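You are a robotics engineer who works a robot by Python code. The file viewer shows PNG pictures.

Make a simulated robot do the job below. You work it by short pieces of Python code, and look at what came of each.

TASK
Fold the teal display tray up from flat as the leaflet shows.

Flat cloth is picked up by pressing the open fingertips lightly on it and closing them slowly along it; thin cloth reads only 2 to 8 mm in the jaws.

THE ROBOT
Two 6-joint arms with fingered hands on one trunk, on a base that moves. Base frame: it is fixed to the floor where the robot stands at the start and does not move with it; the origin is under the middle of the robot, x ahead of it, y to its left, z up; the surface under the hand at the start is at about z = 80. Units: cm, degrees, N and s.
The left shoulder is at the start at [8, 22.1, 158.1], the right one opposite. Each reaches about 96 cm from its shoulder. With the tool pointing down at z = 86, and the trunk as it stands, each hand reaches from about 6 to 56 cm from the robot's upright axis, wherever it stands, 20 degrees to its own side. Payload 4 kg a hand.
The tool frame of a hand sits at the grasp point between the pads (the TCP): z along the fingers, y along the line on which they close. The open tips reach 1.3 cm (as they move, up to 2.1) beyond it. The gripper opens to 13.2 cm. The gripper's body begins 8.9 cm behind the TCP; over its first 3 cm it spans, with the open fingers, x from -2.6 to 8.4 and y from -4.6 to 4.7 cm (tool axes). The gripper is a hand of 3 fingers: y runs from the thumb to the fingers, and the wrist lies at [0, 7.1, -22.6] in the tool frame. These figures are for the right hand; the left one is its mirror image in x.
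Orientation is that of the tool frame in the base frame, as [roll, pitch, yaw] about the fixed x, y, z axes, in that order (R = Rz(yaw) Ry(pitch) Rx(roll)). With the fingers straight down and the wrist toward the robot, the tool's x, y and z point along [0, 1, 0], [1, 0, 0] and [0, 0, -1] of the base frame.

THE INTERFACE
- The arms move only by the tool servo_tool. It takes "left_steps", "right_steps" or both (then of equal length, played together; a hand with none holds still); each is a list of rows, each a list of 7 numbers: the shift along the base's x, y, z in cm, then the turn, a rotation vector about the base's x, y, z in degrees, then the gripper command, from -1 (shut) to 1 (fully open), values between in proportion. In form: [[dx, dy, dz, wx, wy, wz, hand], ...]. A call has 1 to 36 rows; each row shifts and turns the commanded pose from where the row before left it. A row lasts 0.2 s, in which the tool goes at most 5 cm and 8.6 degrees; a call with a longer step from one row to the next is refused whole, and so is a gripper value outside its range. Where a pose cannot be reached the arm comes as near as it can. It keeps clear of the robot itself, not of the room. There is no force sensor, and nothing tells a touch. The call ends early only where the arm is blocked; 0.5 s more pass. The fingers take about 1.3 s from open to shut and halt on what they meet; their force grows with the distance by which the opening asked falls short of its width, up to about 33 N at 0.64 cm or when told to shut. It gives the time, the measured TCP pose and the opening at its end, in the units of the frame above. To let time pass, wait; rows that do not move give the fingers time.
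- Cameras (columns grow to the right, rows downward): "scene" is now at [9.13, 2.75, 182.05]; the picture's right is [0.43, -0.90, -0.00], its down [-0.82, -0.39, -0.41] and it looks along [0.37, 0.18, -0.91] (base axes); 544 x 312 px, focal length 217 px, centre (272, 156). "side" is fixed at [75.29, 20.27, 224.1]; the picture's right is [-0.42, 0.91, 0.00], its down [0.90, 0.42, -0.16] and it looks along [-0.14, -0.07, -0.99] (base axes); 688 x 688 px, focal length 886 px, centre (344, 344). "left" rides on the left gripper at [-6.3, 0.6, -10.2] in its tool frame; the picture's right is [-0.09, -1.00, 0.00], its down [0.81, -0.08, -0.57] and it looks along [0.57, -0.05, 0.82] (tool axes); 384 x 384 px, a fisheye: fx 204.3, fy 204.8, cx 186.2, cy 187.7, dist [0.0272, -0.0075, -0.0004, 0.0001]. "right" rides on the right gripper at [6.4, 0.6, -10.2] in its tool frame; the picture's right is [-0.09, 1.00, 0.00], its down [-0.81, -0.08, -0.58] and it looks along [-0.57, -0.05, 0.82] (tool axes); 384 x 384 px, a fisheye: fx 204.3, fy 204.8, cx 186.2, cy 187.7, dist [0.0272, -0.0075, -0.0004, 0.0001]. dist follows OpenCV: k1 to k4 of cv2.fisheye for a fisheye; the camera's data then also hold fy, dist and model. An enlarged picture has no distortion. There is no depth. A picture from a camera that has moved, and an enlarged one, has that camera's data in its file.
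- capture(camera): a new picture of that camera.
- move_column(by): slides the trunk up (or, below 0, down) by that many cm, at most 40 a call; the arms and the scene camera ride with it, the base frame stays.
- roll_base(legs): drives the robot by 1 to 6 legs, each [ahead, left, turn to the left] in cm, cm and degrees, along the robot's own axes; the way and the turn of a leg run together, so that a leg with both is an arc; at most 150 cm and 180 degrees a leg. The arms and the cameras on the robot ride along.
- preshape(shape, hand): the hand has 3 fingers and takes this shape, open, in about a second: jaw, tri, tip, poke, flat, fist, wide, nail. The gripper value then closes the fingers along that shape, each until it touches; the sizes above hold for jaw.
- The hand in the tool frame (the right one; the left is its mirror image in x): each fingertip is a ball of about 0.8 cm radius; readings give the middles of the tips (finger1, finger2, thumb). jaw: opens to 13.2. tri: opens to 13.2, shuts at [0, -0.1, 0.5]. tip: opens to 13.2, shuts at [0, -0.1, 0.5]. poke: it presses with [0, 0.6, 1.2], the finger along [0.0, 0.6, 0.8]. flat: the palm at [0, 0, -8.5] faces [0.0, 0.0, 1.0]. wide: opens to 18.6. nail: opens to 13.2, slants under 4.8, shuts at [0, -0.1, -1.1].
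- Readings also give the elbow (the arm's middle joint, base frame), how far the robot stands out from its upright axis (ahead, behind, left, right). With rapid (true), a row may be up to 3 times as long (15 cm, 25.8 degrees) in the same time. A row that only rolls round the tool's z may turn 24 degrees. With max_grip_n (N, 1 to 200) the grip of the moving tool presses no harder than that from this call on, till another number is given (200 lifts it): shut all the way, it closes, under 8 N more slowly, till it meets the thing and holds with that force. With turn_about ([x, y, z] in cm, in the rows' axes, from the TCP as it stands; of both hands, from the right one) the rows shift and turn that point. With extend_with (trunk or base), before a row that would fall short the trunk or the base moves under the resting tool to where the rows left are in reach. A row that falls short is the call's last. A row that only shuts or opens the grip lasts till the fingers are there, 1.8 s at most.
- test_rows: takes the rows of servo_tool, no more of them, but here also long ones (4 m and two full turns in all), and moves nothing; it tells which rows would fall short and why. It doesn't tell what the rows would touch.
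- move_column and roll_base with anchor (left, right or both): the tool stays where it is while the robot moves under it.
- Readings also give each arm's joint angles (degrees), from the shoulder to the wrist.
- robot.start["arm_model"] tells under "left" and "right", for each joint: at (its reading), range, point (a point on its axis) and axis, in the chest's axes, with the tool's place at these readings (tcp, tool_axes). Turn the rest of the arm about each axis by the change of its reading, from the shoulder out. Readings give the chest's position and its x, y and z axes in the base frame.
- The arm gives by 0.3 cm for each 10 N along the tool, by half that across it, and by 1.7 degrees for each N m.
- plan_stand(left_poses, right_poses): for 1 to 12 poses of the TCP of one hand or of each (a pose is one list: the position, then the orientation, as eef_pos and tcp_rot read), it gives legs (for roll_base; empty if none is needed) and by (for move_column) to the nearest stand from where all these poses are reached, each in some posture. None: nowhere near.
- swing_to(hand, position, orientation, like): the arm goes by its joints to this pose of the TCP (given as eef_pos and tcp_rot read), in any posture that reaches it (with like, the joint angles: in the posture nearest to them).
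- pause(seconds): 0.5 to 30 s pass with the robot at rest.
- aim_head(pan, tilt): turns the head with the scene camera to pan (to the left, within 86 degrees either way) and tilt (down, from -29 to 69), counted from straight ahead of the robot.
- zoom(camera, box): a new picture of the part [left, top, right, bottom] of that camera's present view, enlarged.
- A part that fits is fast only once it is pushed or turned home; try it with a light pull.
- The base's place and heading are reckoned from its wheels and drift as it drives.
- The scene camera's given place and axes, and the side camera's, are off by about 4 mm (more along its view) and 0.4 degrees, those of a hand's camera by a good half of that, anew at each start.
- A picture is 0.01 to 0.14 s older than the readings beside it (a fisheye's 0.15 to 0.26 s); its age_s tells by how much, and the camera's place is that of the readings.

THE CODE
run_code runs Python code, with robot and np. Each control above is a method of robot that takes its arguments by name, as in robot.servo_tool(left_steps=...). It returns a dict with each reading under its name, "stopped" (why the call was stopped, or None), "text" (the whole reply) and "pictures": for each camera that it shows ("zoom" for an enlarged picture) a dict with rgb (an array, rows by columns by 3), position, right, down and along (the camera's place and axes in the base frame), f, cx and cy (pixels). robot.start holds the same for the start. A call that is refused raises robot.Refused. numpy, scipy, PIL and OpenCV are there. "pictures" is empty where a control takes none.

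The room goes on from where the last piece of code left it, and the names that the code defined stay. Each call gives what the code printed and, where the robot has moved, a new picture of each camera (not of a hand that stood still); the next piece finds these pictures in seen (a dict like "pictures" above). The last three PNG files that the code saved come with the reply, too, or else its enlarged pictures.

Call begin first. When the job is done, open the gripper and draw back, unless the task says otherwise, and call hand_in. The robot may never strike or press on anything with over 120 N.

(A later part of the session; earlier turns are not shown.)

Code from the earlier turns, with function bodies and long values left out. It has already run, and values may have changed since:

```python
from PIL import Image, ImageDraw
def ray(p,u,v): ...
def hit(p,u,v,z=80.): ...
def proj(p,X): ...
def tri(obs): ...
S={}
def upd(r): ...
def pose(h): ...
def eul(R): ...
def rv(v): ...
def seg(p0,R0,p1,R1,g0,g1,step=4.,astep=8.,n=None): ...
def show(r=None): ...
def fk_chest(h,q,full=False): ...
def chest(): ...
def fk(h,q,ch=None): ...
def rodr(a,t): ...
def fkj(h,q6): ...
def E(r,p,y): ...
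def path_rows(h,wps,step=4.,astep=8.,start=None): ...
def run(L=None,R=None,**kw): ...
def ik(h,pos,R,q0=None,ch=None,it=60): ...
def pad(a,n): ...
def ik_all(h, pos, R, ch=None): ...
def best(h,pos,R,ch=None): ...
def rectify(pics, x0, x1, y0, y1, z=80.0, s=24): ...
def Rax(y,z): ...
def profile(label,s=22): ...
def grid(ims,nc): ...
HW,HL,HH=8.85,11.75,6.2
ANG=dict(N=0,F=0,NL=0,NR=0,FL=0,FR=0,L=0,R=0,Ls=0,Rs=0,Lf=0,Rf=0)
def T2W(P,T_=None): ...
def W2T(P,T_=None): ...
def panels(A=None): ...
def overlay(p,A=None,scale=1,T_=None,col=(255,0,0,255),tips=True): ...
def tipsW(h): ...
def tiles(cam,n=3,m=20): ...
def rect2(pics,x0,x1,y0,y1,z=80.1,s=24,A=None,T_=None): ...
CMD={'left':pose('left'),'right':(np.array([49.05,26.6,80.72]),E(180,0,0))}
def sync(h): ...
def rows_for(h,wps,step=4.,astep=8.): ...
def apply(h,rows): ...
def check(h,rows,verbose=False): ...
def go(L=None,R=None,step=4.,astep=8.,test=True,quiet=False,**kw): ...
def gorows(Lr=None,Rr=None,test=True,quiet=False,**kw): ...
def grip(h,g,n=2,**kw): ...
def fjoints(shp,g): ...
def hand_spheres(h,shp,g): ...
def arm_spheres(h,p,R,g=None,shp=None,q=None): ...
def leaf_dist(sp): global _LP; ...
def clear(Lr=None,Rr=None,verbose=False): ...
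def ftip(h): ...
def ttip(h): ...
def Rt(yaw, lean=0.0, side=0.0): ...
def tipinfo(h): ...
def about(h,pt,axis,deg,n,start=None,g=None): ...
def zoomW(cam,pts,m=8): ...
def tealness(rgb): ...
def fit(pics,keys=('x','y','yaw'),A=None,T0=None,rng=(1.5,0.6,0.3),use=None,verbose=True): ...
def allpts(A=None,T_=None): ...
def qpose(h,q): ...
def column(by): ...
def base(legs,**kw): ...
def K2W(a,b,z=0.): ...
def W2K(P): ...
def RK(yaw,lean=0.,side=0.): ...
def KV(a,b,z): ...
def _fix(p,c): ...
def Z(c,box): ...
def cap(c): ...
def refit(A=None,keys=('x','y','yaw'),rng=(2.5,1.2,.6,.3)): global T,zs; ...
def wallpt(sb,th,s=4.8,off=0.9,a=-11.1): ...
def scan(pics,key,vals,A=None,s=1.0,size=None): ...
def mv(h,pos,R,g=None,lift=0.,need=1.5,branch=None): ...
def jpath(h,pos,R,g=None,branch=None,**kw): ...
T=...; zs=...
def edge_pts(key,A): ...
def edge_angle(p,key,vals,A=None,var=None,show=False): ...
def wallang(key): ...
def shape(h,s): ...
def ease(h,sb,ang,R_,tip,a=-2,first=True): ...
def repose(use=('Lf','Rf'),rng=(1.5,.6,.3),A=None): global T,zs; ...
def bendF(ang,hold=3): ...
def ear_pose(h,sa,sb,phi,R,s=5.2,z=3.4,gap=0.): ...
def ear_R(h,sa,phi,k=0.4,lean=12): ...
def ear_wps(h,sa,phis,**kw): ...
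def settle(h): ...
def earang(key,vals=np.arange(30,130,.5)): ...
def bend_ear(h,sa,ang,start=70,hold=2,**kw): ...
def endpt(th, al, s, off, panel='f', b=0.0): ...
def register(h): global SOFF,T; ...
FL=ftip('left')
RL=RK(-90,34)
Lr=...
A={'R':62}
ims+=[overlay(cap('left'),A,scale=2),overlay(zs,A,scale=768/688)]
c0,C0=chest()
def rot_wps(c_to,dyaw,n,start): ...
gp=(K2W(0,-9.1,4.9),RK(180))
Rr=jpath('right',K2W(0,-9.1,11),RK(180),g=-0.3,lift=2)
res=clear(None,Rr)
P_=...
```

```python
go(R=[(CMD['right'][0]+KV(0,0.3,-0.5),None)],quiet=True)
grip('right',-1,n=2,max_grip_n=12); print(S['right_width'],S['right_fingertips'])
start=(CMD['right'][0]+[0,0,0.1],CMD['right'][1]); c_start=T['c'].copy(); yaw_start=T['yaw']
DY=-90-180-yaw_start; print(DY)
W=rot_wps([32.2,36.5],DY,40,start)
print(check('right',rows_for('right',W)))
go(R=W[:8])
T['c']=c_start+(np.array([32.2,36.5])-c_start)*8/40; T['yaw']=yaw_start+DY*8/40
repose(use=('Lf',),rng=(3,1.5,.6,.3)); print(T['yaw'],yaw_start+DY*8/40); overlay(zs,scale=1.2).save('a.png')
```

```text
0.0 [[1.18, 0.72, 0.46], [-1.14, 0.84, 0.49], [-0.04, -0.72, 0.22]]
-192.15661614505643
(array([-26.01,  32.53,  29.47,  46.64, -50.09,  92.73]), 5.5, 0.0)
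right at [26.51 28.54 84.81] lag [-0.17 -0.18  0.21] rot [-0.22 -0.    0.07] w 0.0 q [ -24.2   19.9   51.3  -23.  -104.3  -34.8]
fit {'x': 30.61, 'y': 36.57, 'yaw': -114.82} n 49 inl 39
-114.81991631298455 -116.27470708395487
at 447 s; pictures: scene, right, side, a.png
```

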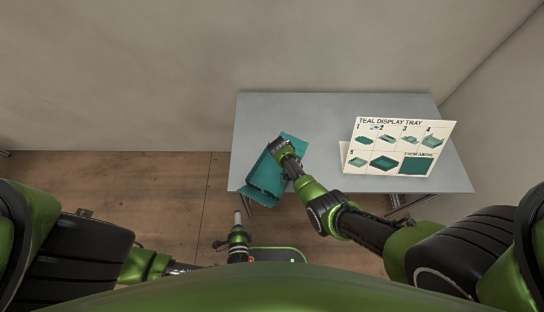

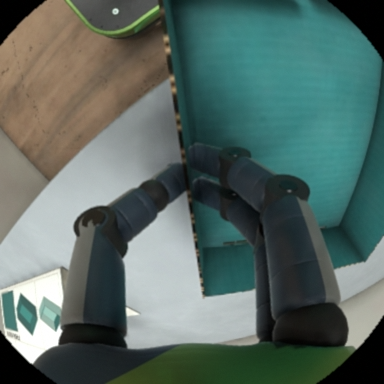

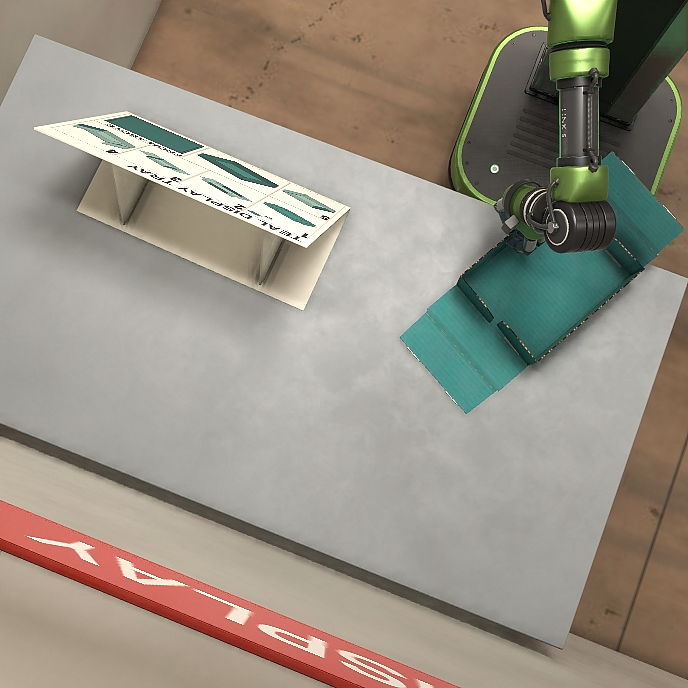

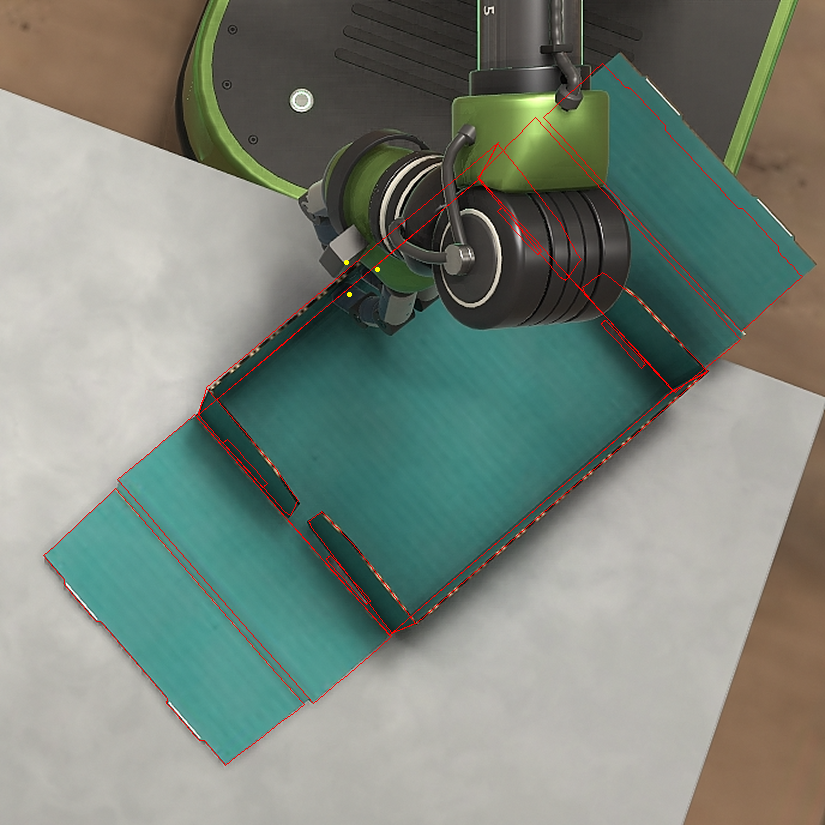

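```python
go(R=W[8:])
go(R=[(CMD['right'][0]+[0,0,-0.1],None)],quiet=True)
grip('right',-0.3,n=3)
go(R=[(CMD['right'][0]+[0,0,6],None)],step=2)
def flip():
    global ANG
    o=dict(ANG); ANG.update(N=o['F'],F=o['N'],NL=o['FR'],FR=o['NL'],NR=o['FL'],FL=o['NR'],L=o['R'],R=o['L'],Ls=o['Rs'],Rs=o['Ls'],Lf=o['Rf'],Rf=o['Lf'])
flip(); T['c']=np.array([32.2,36.5]); T['yaw']=-89.
go(R=[(K2W(0,-3,14),RK(0,5))],quiet=True)
ANG['L']=60
repose(use=('Rf','R'),rng=(3,1.5,.6,.3)); overlay(zs,scale=1.2).save('a.png')
```

```text
right at [32.03 44.98 84.63] lag [-0.17 -0.32  0.03] rot [-0.2  0.2  0.2] w 0.0 q [-26.   29.3  36.   44.6 -52.6  95.7]
right at [31.93 45.02 90.63] lag [-0.27 -0.28  0.13] rot [-0.2  0.1  0.2] w 4.56 q [-25.9  22.8  57.5  38.4 -63.7 107.2]
fit {'x': 31.99, 'y': 35.78, 'yaw': -90.31} n 57 inl 37
at 459 s; pictures: scene, right, side, a.png
```

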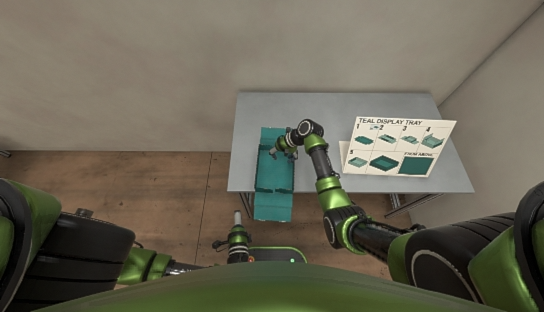

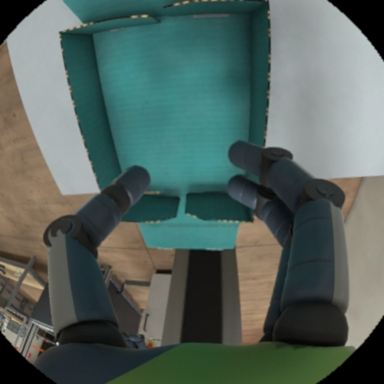

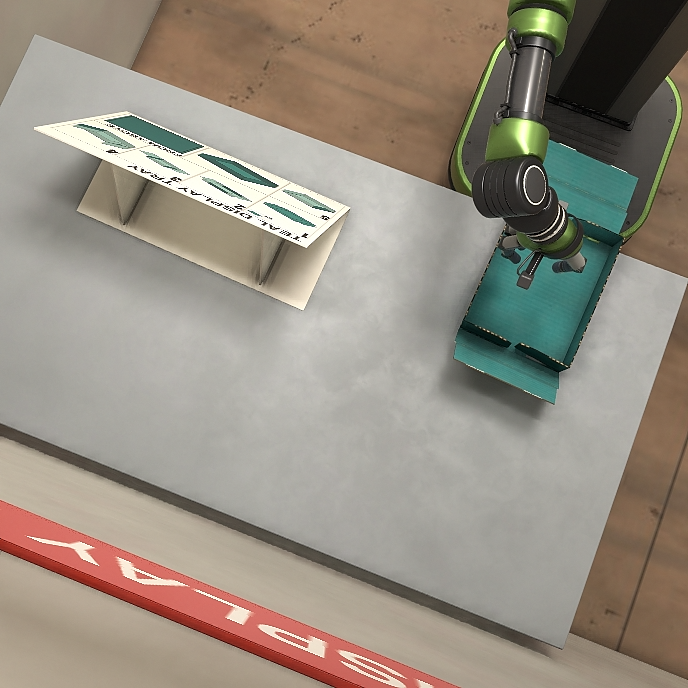

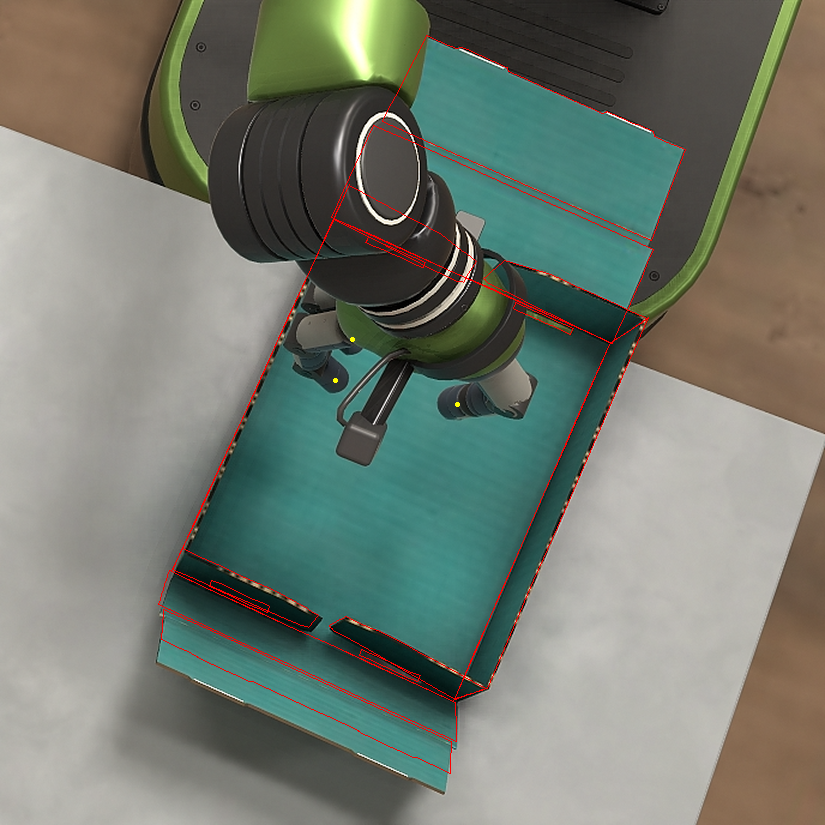

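```python
go(R=[(K2W(2,-0.1,17),RK(0))],quiet=True)
column(-7)
go(R=[(K2W(4.5,-0.1,9),RK(0),0.88,4),(K2W(4.5,-0.1,2.5),None)],quiet=True,max_grip_n=200)
go(R=[(K2W(4.5,-0.1,0.6),None,None,4)])
RL=RK(-90,34)
Lr=rows_for('left',[(K2W(-27,2,6)-RL@FL,RL),(K2W(-26.8,2,-2.3)-RL@FL,None)],step=3); res=clear(Lr)
gorows(Lr); print(W2K(tipsW('left')))
ANG.update(L=56,Ls=1,Lf=1)
grid([overlay(cap('left'),{'R':-2},scale=2),overlay(cap('right'),{'R':-2},scale=2)],2).save('a.png')
```

```text
chest [-21.67, 34.09, 149.24]
right at [36.47 35.81 81.22] lag [-0.02  0.16  0.52] rot [-0.2  -0.3  -0.49] w 12.34 q [-14.6  25.5  48.4  41.7 -65.2  94. ]
{'left leaflet': (41.2, 'th1', 6), 'left table': (-3.5, 'f12', 6), 'left joint': (16.9, '', 0), 'arms': (17.4, 'neck/fore', 3)}
left at [ 7.97 37.98 78.36] lag [-0.08  0.07 -0.11] rot [ 0.   -0.   -0.09] w 3.96 q [-79.1 -19.8  81.5 -82.3 -69.5 -65.4]
[[-26.91   3.31  -2.32]
 [-27.     0.88  -2.44]
 [-22.3    2.07   0.86]]
at 467 s; pictures: scene, right, left, side, a.png
```

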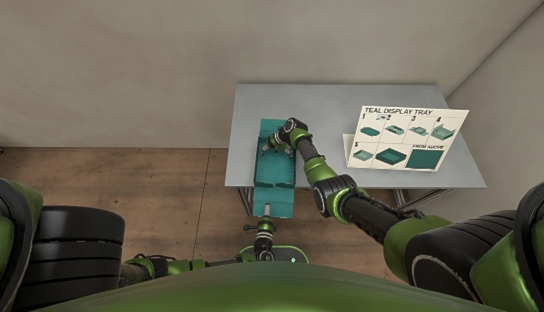

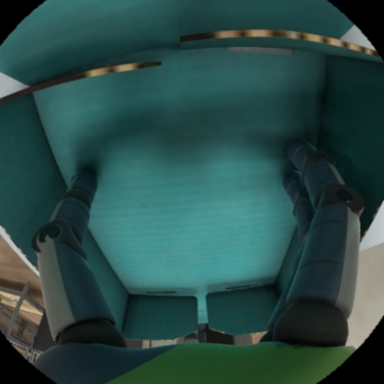

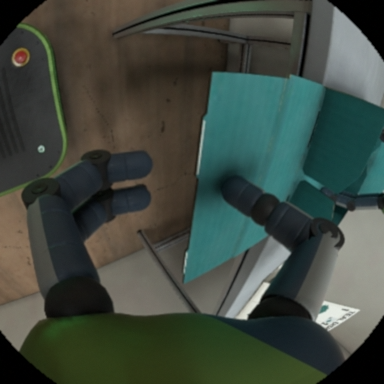

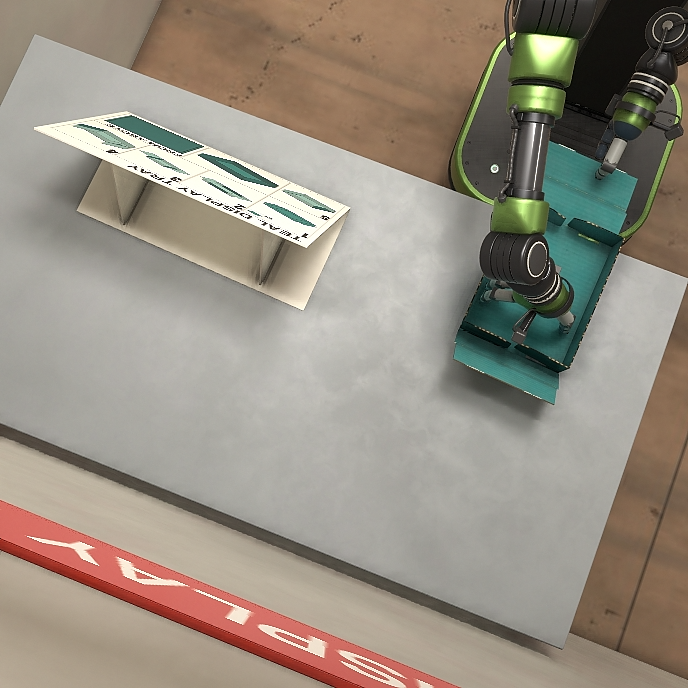

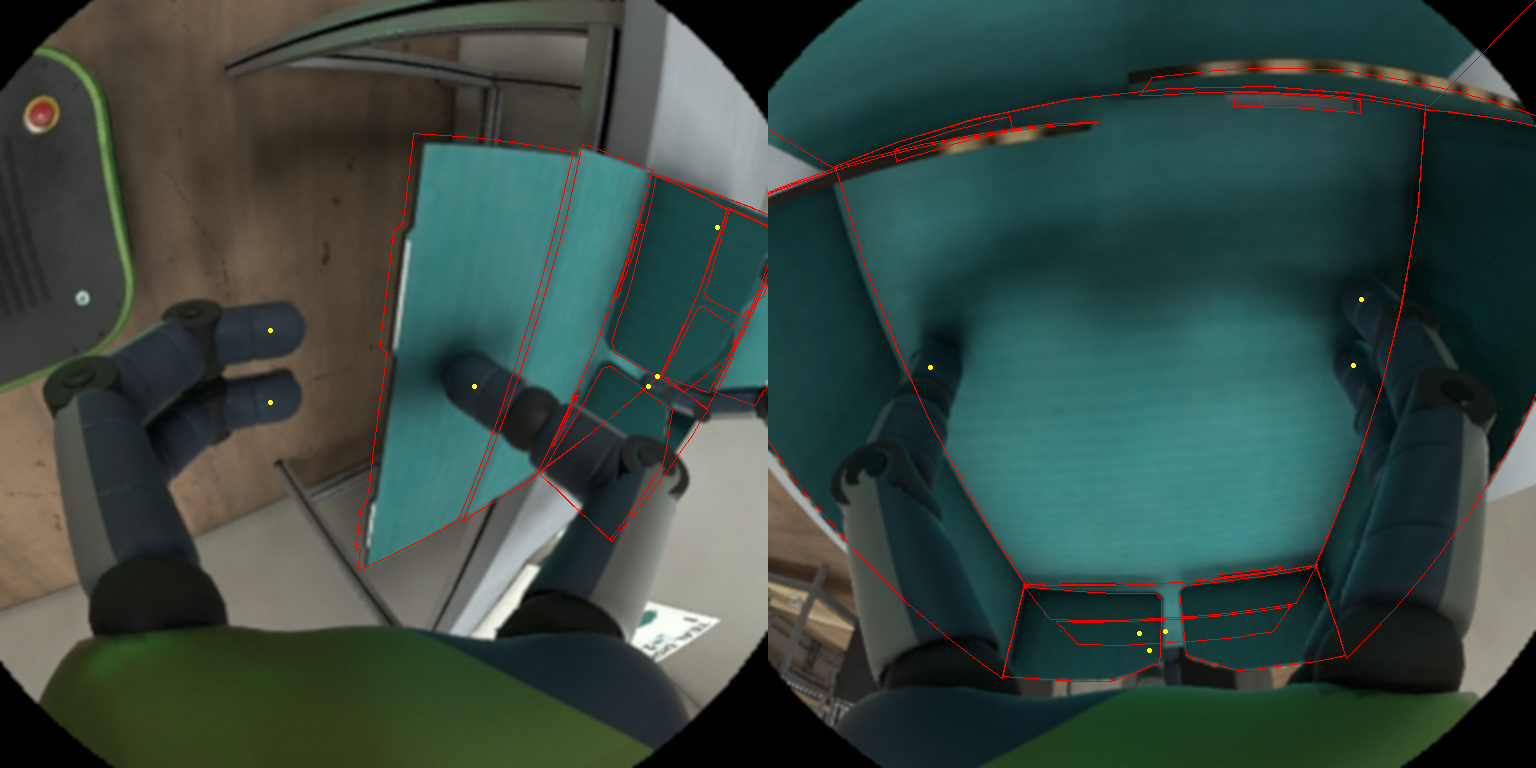

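```python
go(R=[(CMD['right'][0]+[0,0,-0.2],None)])
go(L=[(K2W(-22.8,2,-2.05)-RL@FL,None)],step=1.3); print(W2K(tipsW('left')))
Lr=rows_for('left',[(endpt(t,0,4.3,.9,b=2)-RL@FL,None) for t in list(np.arange(-3,90,4.5))+[90]]+[(endpt(90,a_,4.3,.9,b=2)-RL@FL,None) for a_ in(6,12,18)]); res=clear(Lr); assert res['arms'][0]>2
gorows(Lr); print(W2K(tipsW('left')))
upd(robot.pause(seconds=3))
ANG.update(R=90,Rs=9,Rf=9)
zs=zoomW('side',allpts(),15)
grid([overlay(cap('left'),scale=2),overlay(zs,scale=768/688)],2).save('a.png')
```

```text
right at [36.54 35.97 81.36] lag [0.05 0.32 0.86] rot [-0.1  -0.4  -0.19] w 12.34 q [-14.6  25.8  48.   41.8 -65.3  93.6]
left at [11.94 38.02 78.6 ] lag [-0.11  0.14 -0.12] rot [ 0.1  -0.1  -0.09] w 3.96 q [-68.3 -18.1  80.8 -86.5 -60.  -67.4]
[[-22.94   3.37  -2.09]
 [-23.03   0.94  -2.21]
 [-18.33   2.13   1.11]]
{'left leaflet': (36.8, 'f1tip', 24), 'left table': (-2.7, 'f12', 0), 'left joint': (40.0, '', 2), 'arms': (6.7, 'th1/neck', 24)}
left at [23.45 37.85 91.83] lag [-0.19  0.03 -0.05] rot [ 0.1  -0.1   0.01] w 3.95 q [ -46.4  -15.4  102.6  -69.5  -43.6 -103.3]
[[-11.45   3.23  11.06]
 [-11.51   0.83  11.02]
 [ -6.82   2.02  14.34]]
at 478 s; pictures: scene, left, side, a.png
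```

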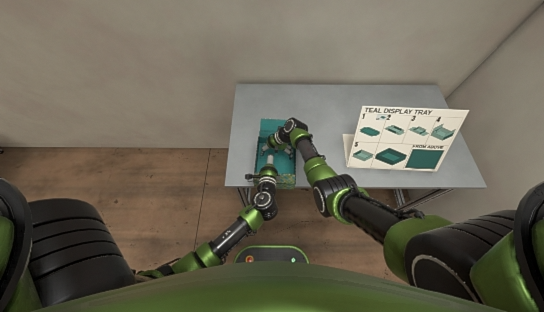

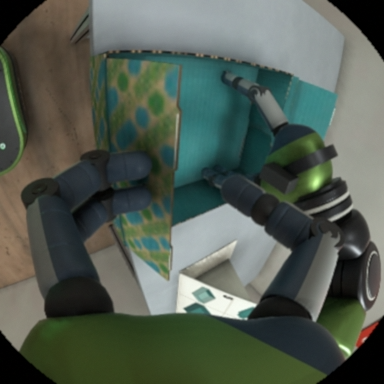

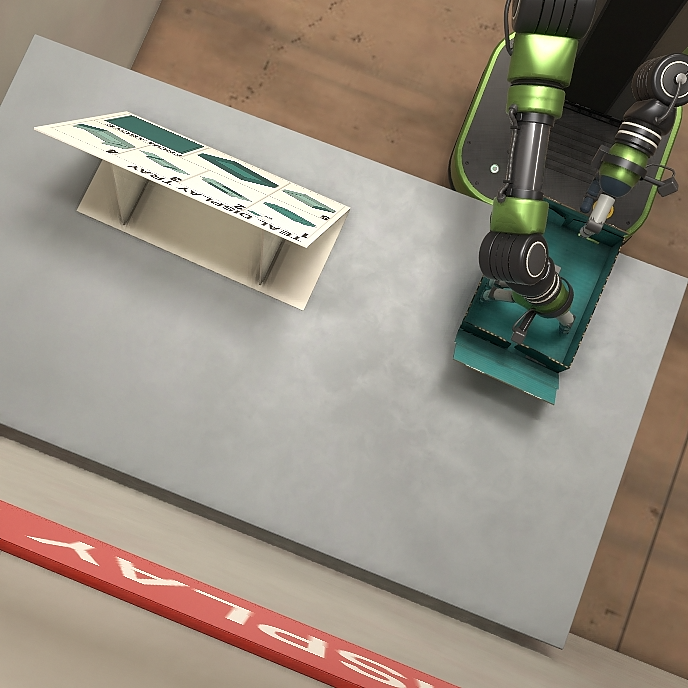

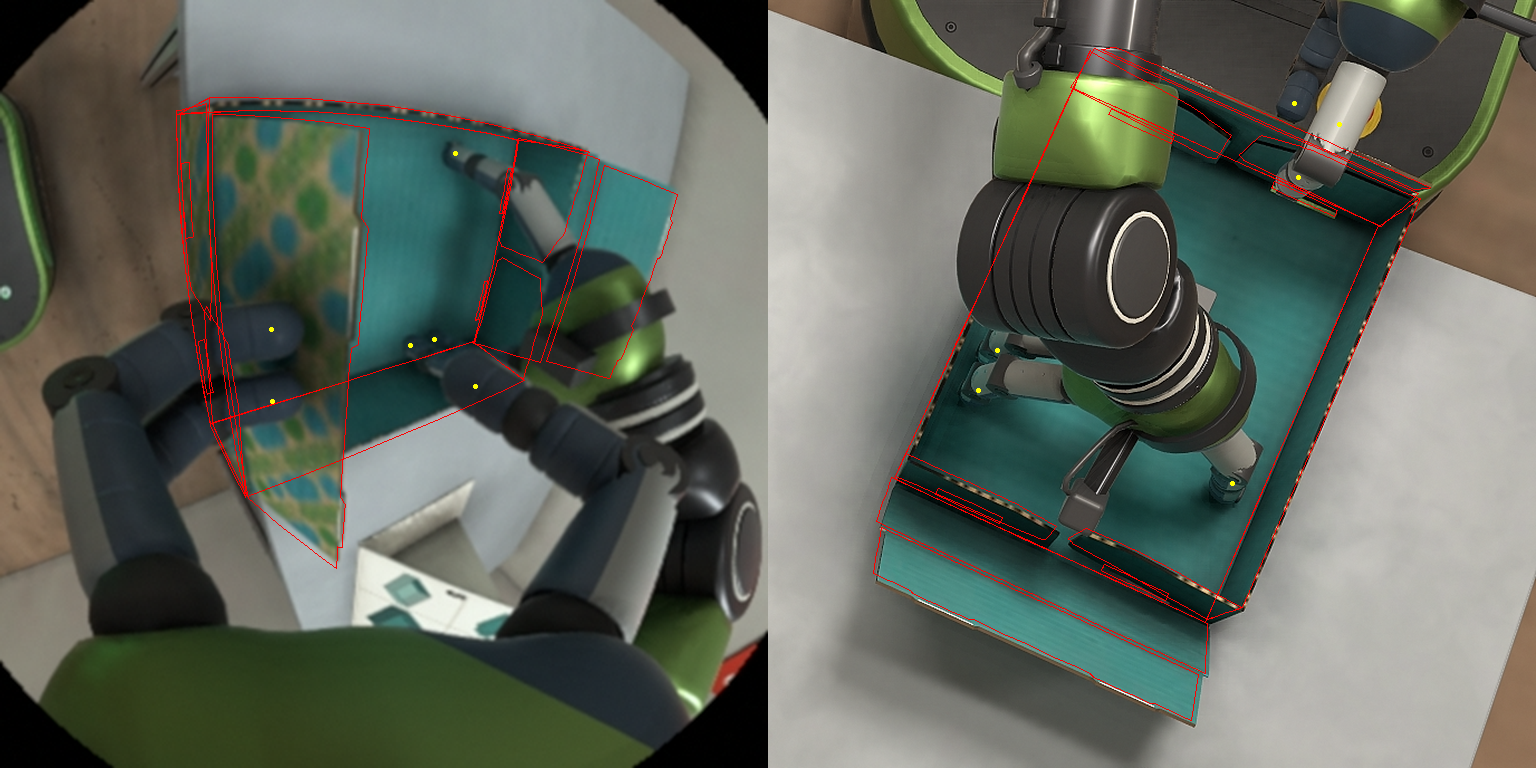

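```python
go(L=[(endpt(t,0,4.3,.9,b=2)-RL@FL,None) for t in np.arange(90,49,-8)]+[(K2W(-27,2,9)-RL@FL,None)],quiet=True)
shape('left','jaw')
def g_of(sep): return float(np.clip((sep-1.7)/6.6-1,-1,1))
grip('left',g_of(7.0),n=3); print(S['left_fingertips'])
BB=0.5
def pinch_pose(th_pt,f_pt):
    # K-plane points (a,z) of the thumb tip and the finger tips
    v=np.array(th_pt)-np.array(f_pt); lean=np.degrees(np.arctan2(v[1],v[0])); R=RK(-90,lean)
    mid=(np.array(th_pt)+np.array(f_pt))/2
    return K2W(mid[0],BB,mid[1])-R@np.array([0,-0.03,0.43]),R,float(np.linalg.norm(v)),lean
def az(P): k=W2K(P); return np.array([k[0],k[2]])
def roll_state(al,sep,off_f=0.78):
    sf=np.interp(al,[0,135,160,180],[4.6,4.6,4.4,4.2]); t=az(endpt(90,al,sf,.9)); af=-HL-off_f
    zf=np.interp(al,[0,90,135,160,180],[4.4,4.4,4.2,3.2,2.6])
    want=np.hypot(t[0]-af,t[1]-zf)
    if sep is None: return want
    dz=np.sqrt(max(sep**2-(t[0]-af)**2,0))*np.sign(t[1]-zf)
    if abs(t[1]-zf)<1.5: # near level: keep the lean, let the error go to the flap angle
        u=(t-[af,zf])/want; return pinch_pose(np.array([af,zf])+u*sep,[af,zf])
    return pinch_pose(t,[af,t[1]-dz])
for al in range(0,181,15):
    w=roll_state(al,None); p,R,sep,lean=roll_state(al,w); print(al,round(w,2),round(lean,1),W2K(p),round(best('left',p,R)))
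```

```text
left jaw [[-1.25, 7.43, 0.54], [1.27, 7.42, 0.51], [-0.06, -7.49, 0.47]]
[[-1.28, 3.38, 0.63], [1.18, 3.44, 0.49], [0.03, -3.48, 0.39]]
0 6.95 91.0 [-13.02   0.5    7.84] -99
15 7.12 80.6 [-12.38   0.5    7.95] 23
30 7.19 70.3 [-11.74   0.5    7.9 ] 37
45 7.16 60.1 [-11.13   0.5    7.69] 47
60 7.03 49.8 [-10.61   0.5    7.34] 51
75 6.81 39.4 [-10.19   0.5    6.87] 52
90 6.5 28.7 [-9.91  0.5   6.32] 53
105 6.12 18.3 [-9.79  0.5   5.69] 52
120 5.65 7.5 [-9.81  0.5   5.06] 40
135 5.1 -3.9 [-9.99  0.5   4.46] 30
150 4.28 -8.2 [-10.38   0.5    3.72] 27
165 3.29 -11.6 [-10.86   0.5    3.15] 26
180 2.19 -13.2 [-11.4    0.5    2.78] 25
at 484 s; pictures: scene, left, side
```

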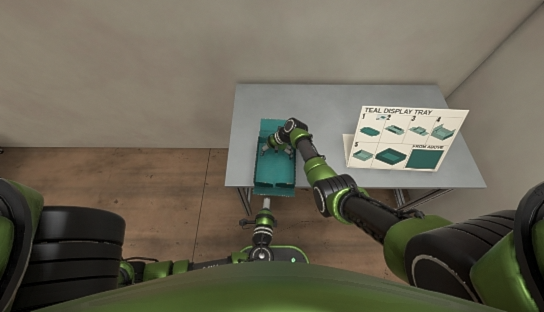

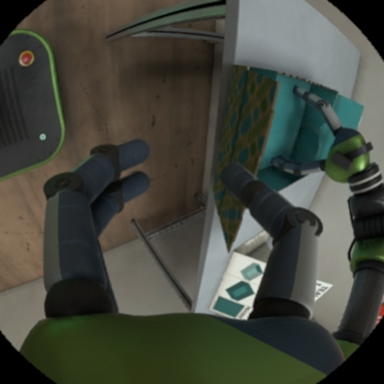

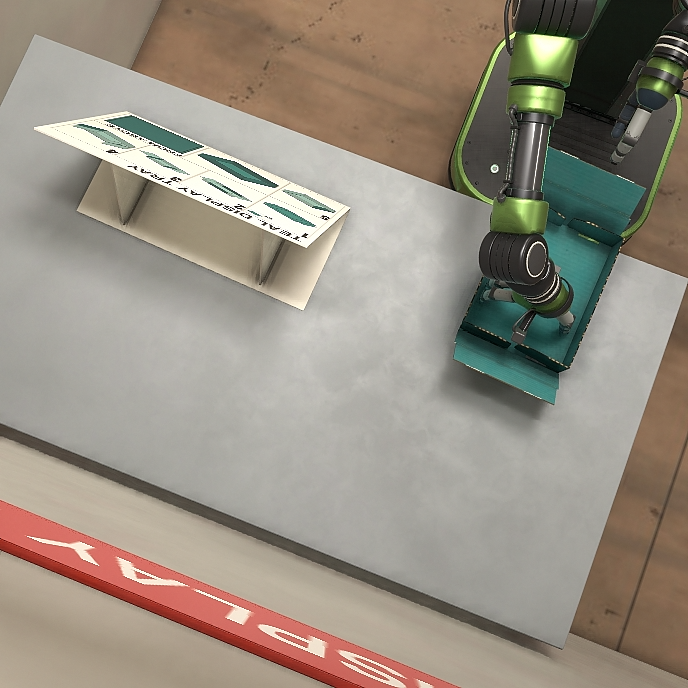

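```python
SEP=6.92
def thumb_only(th,al,lean=52):
    t=az(endpt(th,al,4.6,.9)); u=np.array([np.cos(np.radians(lean)),np.sin(np.radians(lean))]); return pinch_pose(t,t-u*SEP)[:2]
wp=[thumb_only(42,0,46)]+[thumb_only(t,0,min(52,t-2)) for t in np.arange(48,91,6)]+[thumb_only(90,a_) for a_ in np.arange(8,56,8)]+[roll_state(a_,SEP)[:2] for a_ in(60,66,72,78)]
Lr=rows_for('left',wp,step=2.5); res=clear(Lr); assert res['arms'][0]>1.5
gorows(Lr); print(W2K(tipsW('left')))
ANG.update(R=90,Rs=39,Rf=39)
zs=zoomW('side',allpts(),15)
grid([overlay(cap('left'),scale=2),overlay(zs,scale=768/688)],2).save('a.png')
```

```text
{'left leaflet': (34.6, 'f1tip', 20), 'left table': (1.3, 'f12', 2), 'left joint': (22.1, '', 2), 'arms': (8.2, 'th2/palm', 20)}
left at [21.74 36.45 86.69] lag [-0.11  0.12 -0.03] rot [-0.   -0.17  0.21] w 5.36 q [-53.  -14.2  89.8 -88.3 -47.9 -80.4]
[[-12.62   1.83   4.03]
 [-12.6   -0.57   4.04]
 [ -7.16   0.62   8.54]]
at 489 s; pictures: scene, left, side, a.png
```

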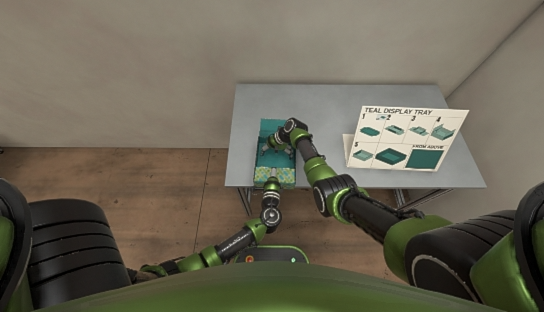

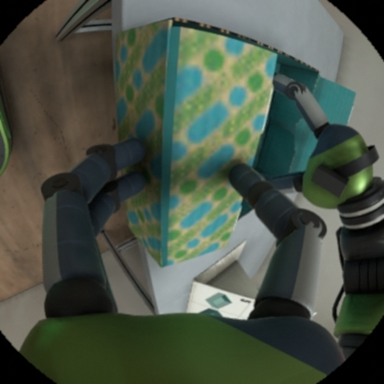

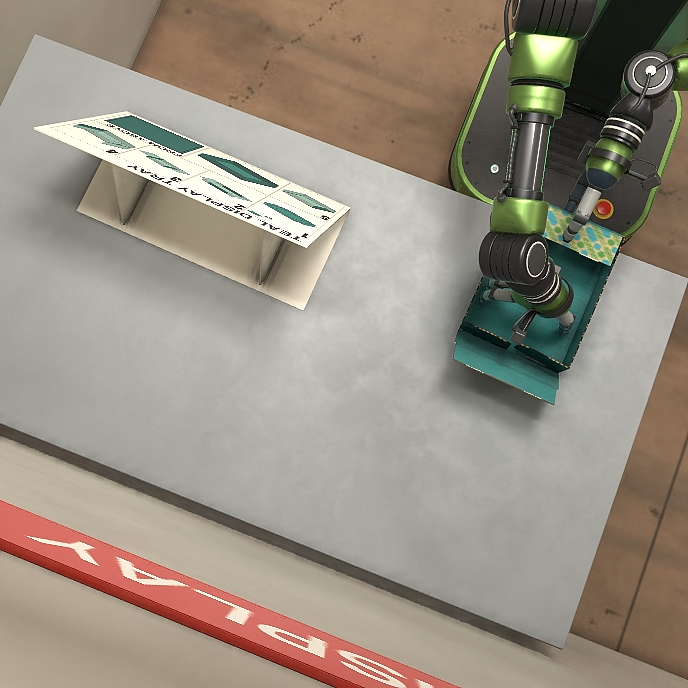

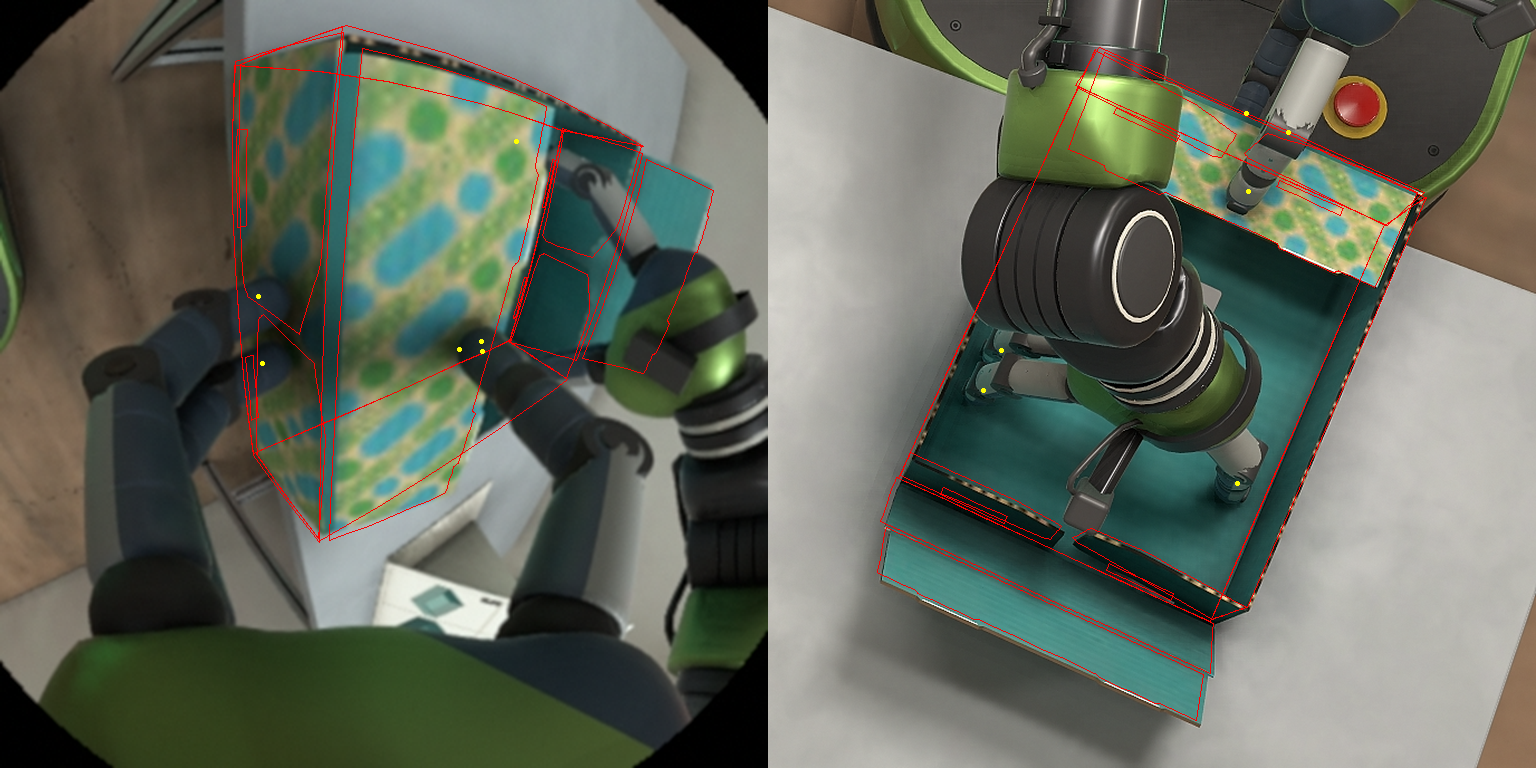

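```python
def g_of(sep): return float(np.clip((sep-1.6)/6.6-1,-1,1))
ALS=np.arange(75,181,1.); SEPS=np.array([roll_state(a_,None) for a_ in ALS])
def al_of(sep): return float(np.interp(-sep,-SEPS,ALS))
def roll_rows(seps):
    rows=[]; st=CMD['left']
    for sep in seps:
        p,R,_,lean=roll_state(al_of(sep),sep); g=g_of(sep)
        rr=seg(st[0],st[1],p,R,g,g,step=0.6,astep=3.5,n=2); rows+=rr; st=(p,R)
    return rows
seps=[6.55,6.18,5.81,5.44,5.07,4.7]; print([round(al_of(s_)) for s_ in seps])
Lr=roll_rows(seps); res=clear(Lr); assert res['arms'][0]>1
gorows(Lr); print(W2K(tipsW('left')))
al=al_of(seps[-1]); ANG.update(Rs=al/2,Rf=al/2)
zs=zoomW('side',allpts(),15)
grid([overlay(cap('left'),scale=2),overlay(zs,scale=768/688),overlay(cap('right'),scale=2),Image.fromarray(Z('right',[105,255,295,345])['rgb']).resize((768,768),Image.LANCZOS)],2).save('a.png')
```

```text
[88, 103, 115, 126, 136, 143]
{'left leaflet': (33.6, 'palm', 17), 'left table': (2.9, 'thtip', 17), 'left joint': (28.2, '', 17), 'arms': (2.7, 'wrist/fore', 17)}
left at [21.74 36.38 84.22] lag [-0.07  0.05  0.05] rot [0.1  0.03 0.01] w 2.88 q [ -35.7    0.6   88.4  -19.5  -60.8 -143.2]
[[-12.45   1.78   3.86]
 [-12.39  -0.64   3.86]
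 [ -8.27   0.51   3.65]]
at 493 s; pictures: scene, left, side, a.png
```

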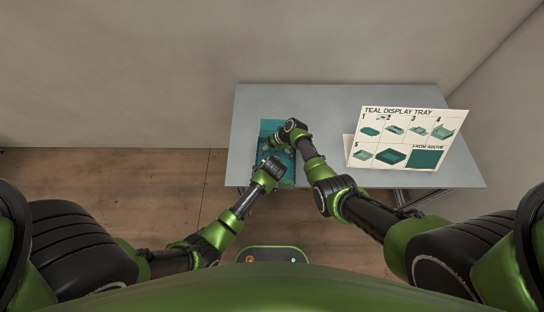

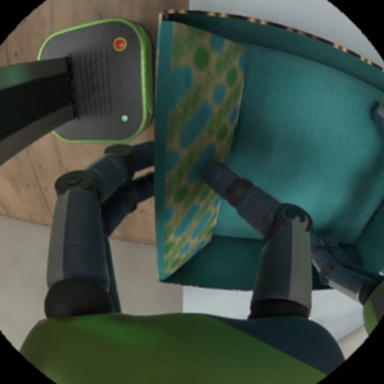

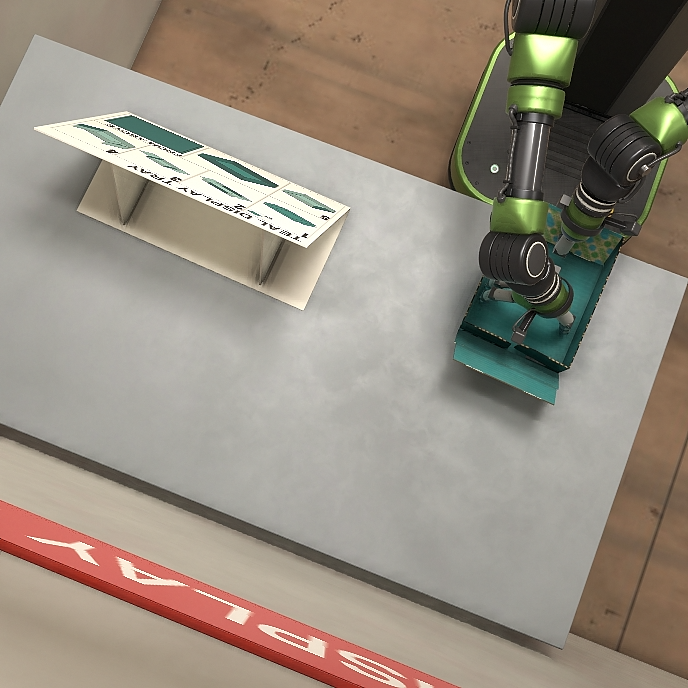

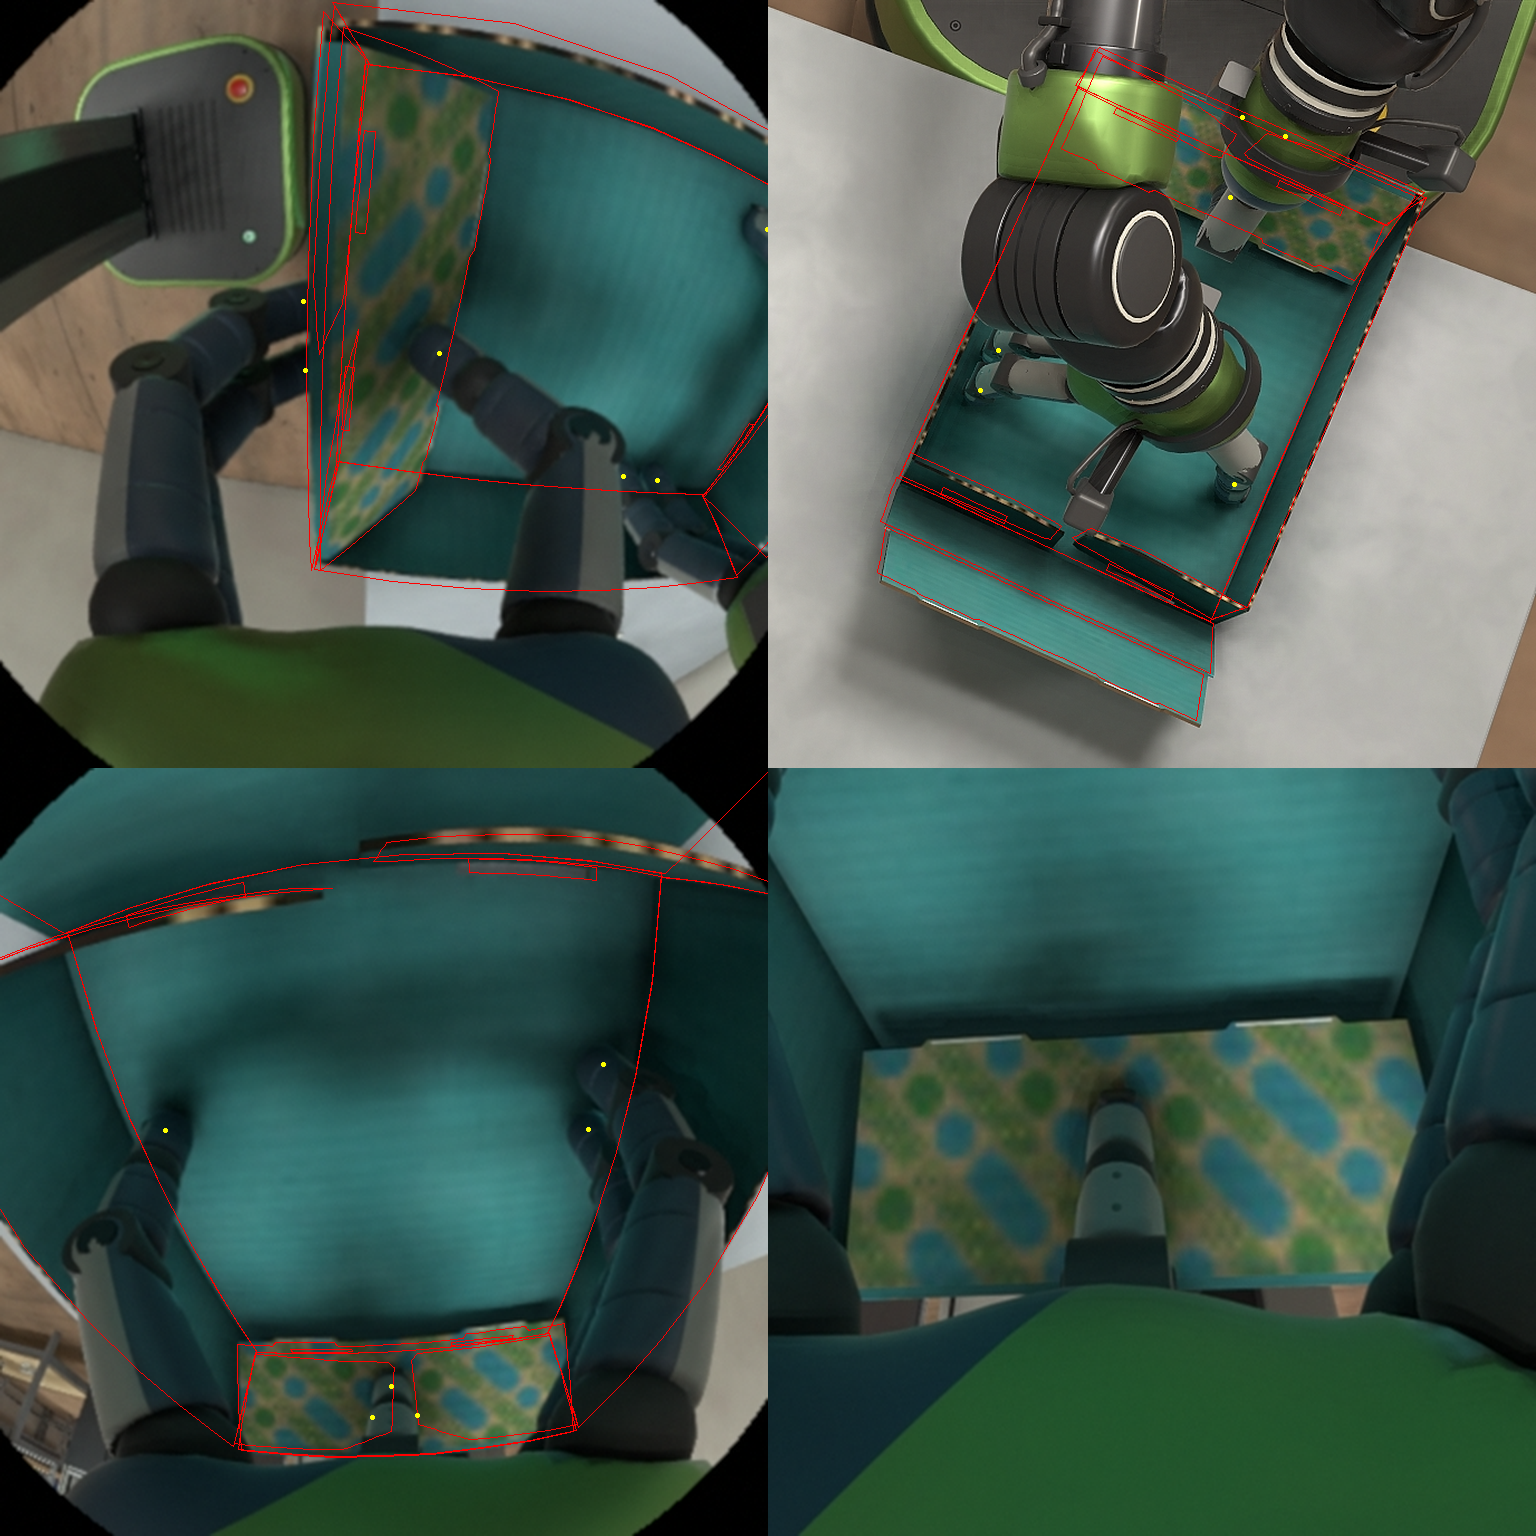

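```python
seps=[4.3,3.9,3.5,3.1]; print([round(al_of(s_)) for s_ in seps])
Lr=roll_rows(seps); res=clear(Lr); assert res['arms'][0]>0.8
gorows(Lr); print(W2K(tipsW('left')),S['left_fingertips'])
al=al_of(seps[-1]); ANG.update(Rs=al/2,Rf=al/2)
def tabview(): return Image.fromarray(Z('right',[118,255,288,335])['rgb']).crop((0,60,384,324)).resize((1152,792),Image.LANCZOS)
tabview().save('b.png')
overlay(Z('left',[140,10,300,290]),scale=2.2).save('a.png')
```

```text
[150, 156, 162, 168]
{'left leaflet': (33.2, 'palm', 7), 'left table': (2.0, 'thtip', 7), 'left joint': (25.7, '', 7), 'arms': (2.2, 'wrist/fore', 7)}
left at [21.19 36.38 83.77] lag [0.15 0.05 0.6 ] rot [ 0.1  -0.46 -0.09] w 2.08 q [ -34.5    2.9   85.5  -15.4  -64.4 -146.1]
[[-12.35   1.8    3.62]
 [-12.43  -0.64   3.52]
 [ -9.82   0.47   3.44]] [[-1.25, 1.51, 0.37], [1.19, 1.56, 0.47], [0.08, -1.01, 0.03]]
at 495 s; pictures: scene, left, side, b.png, a.png
```

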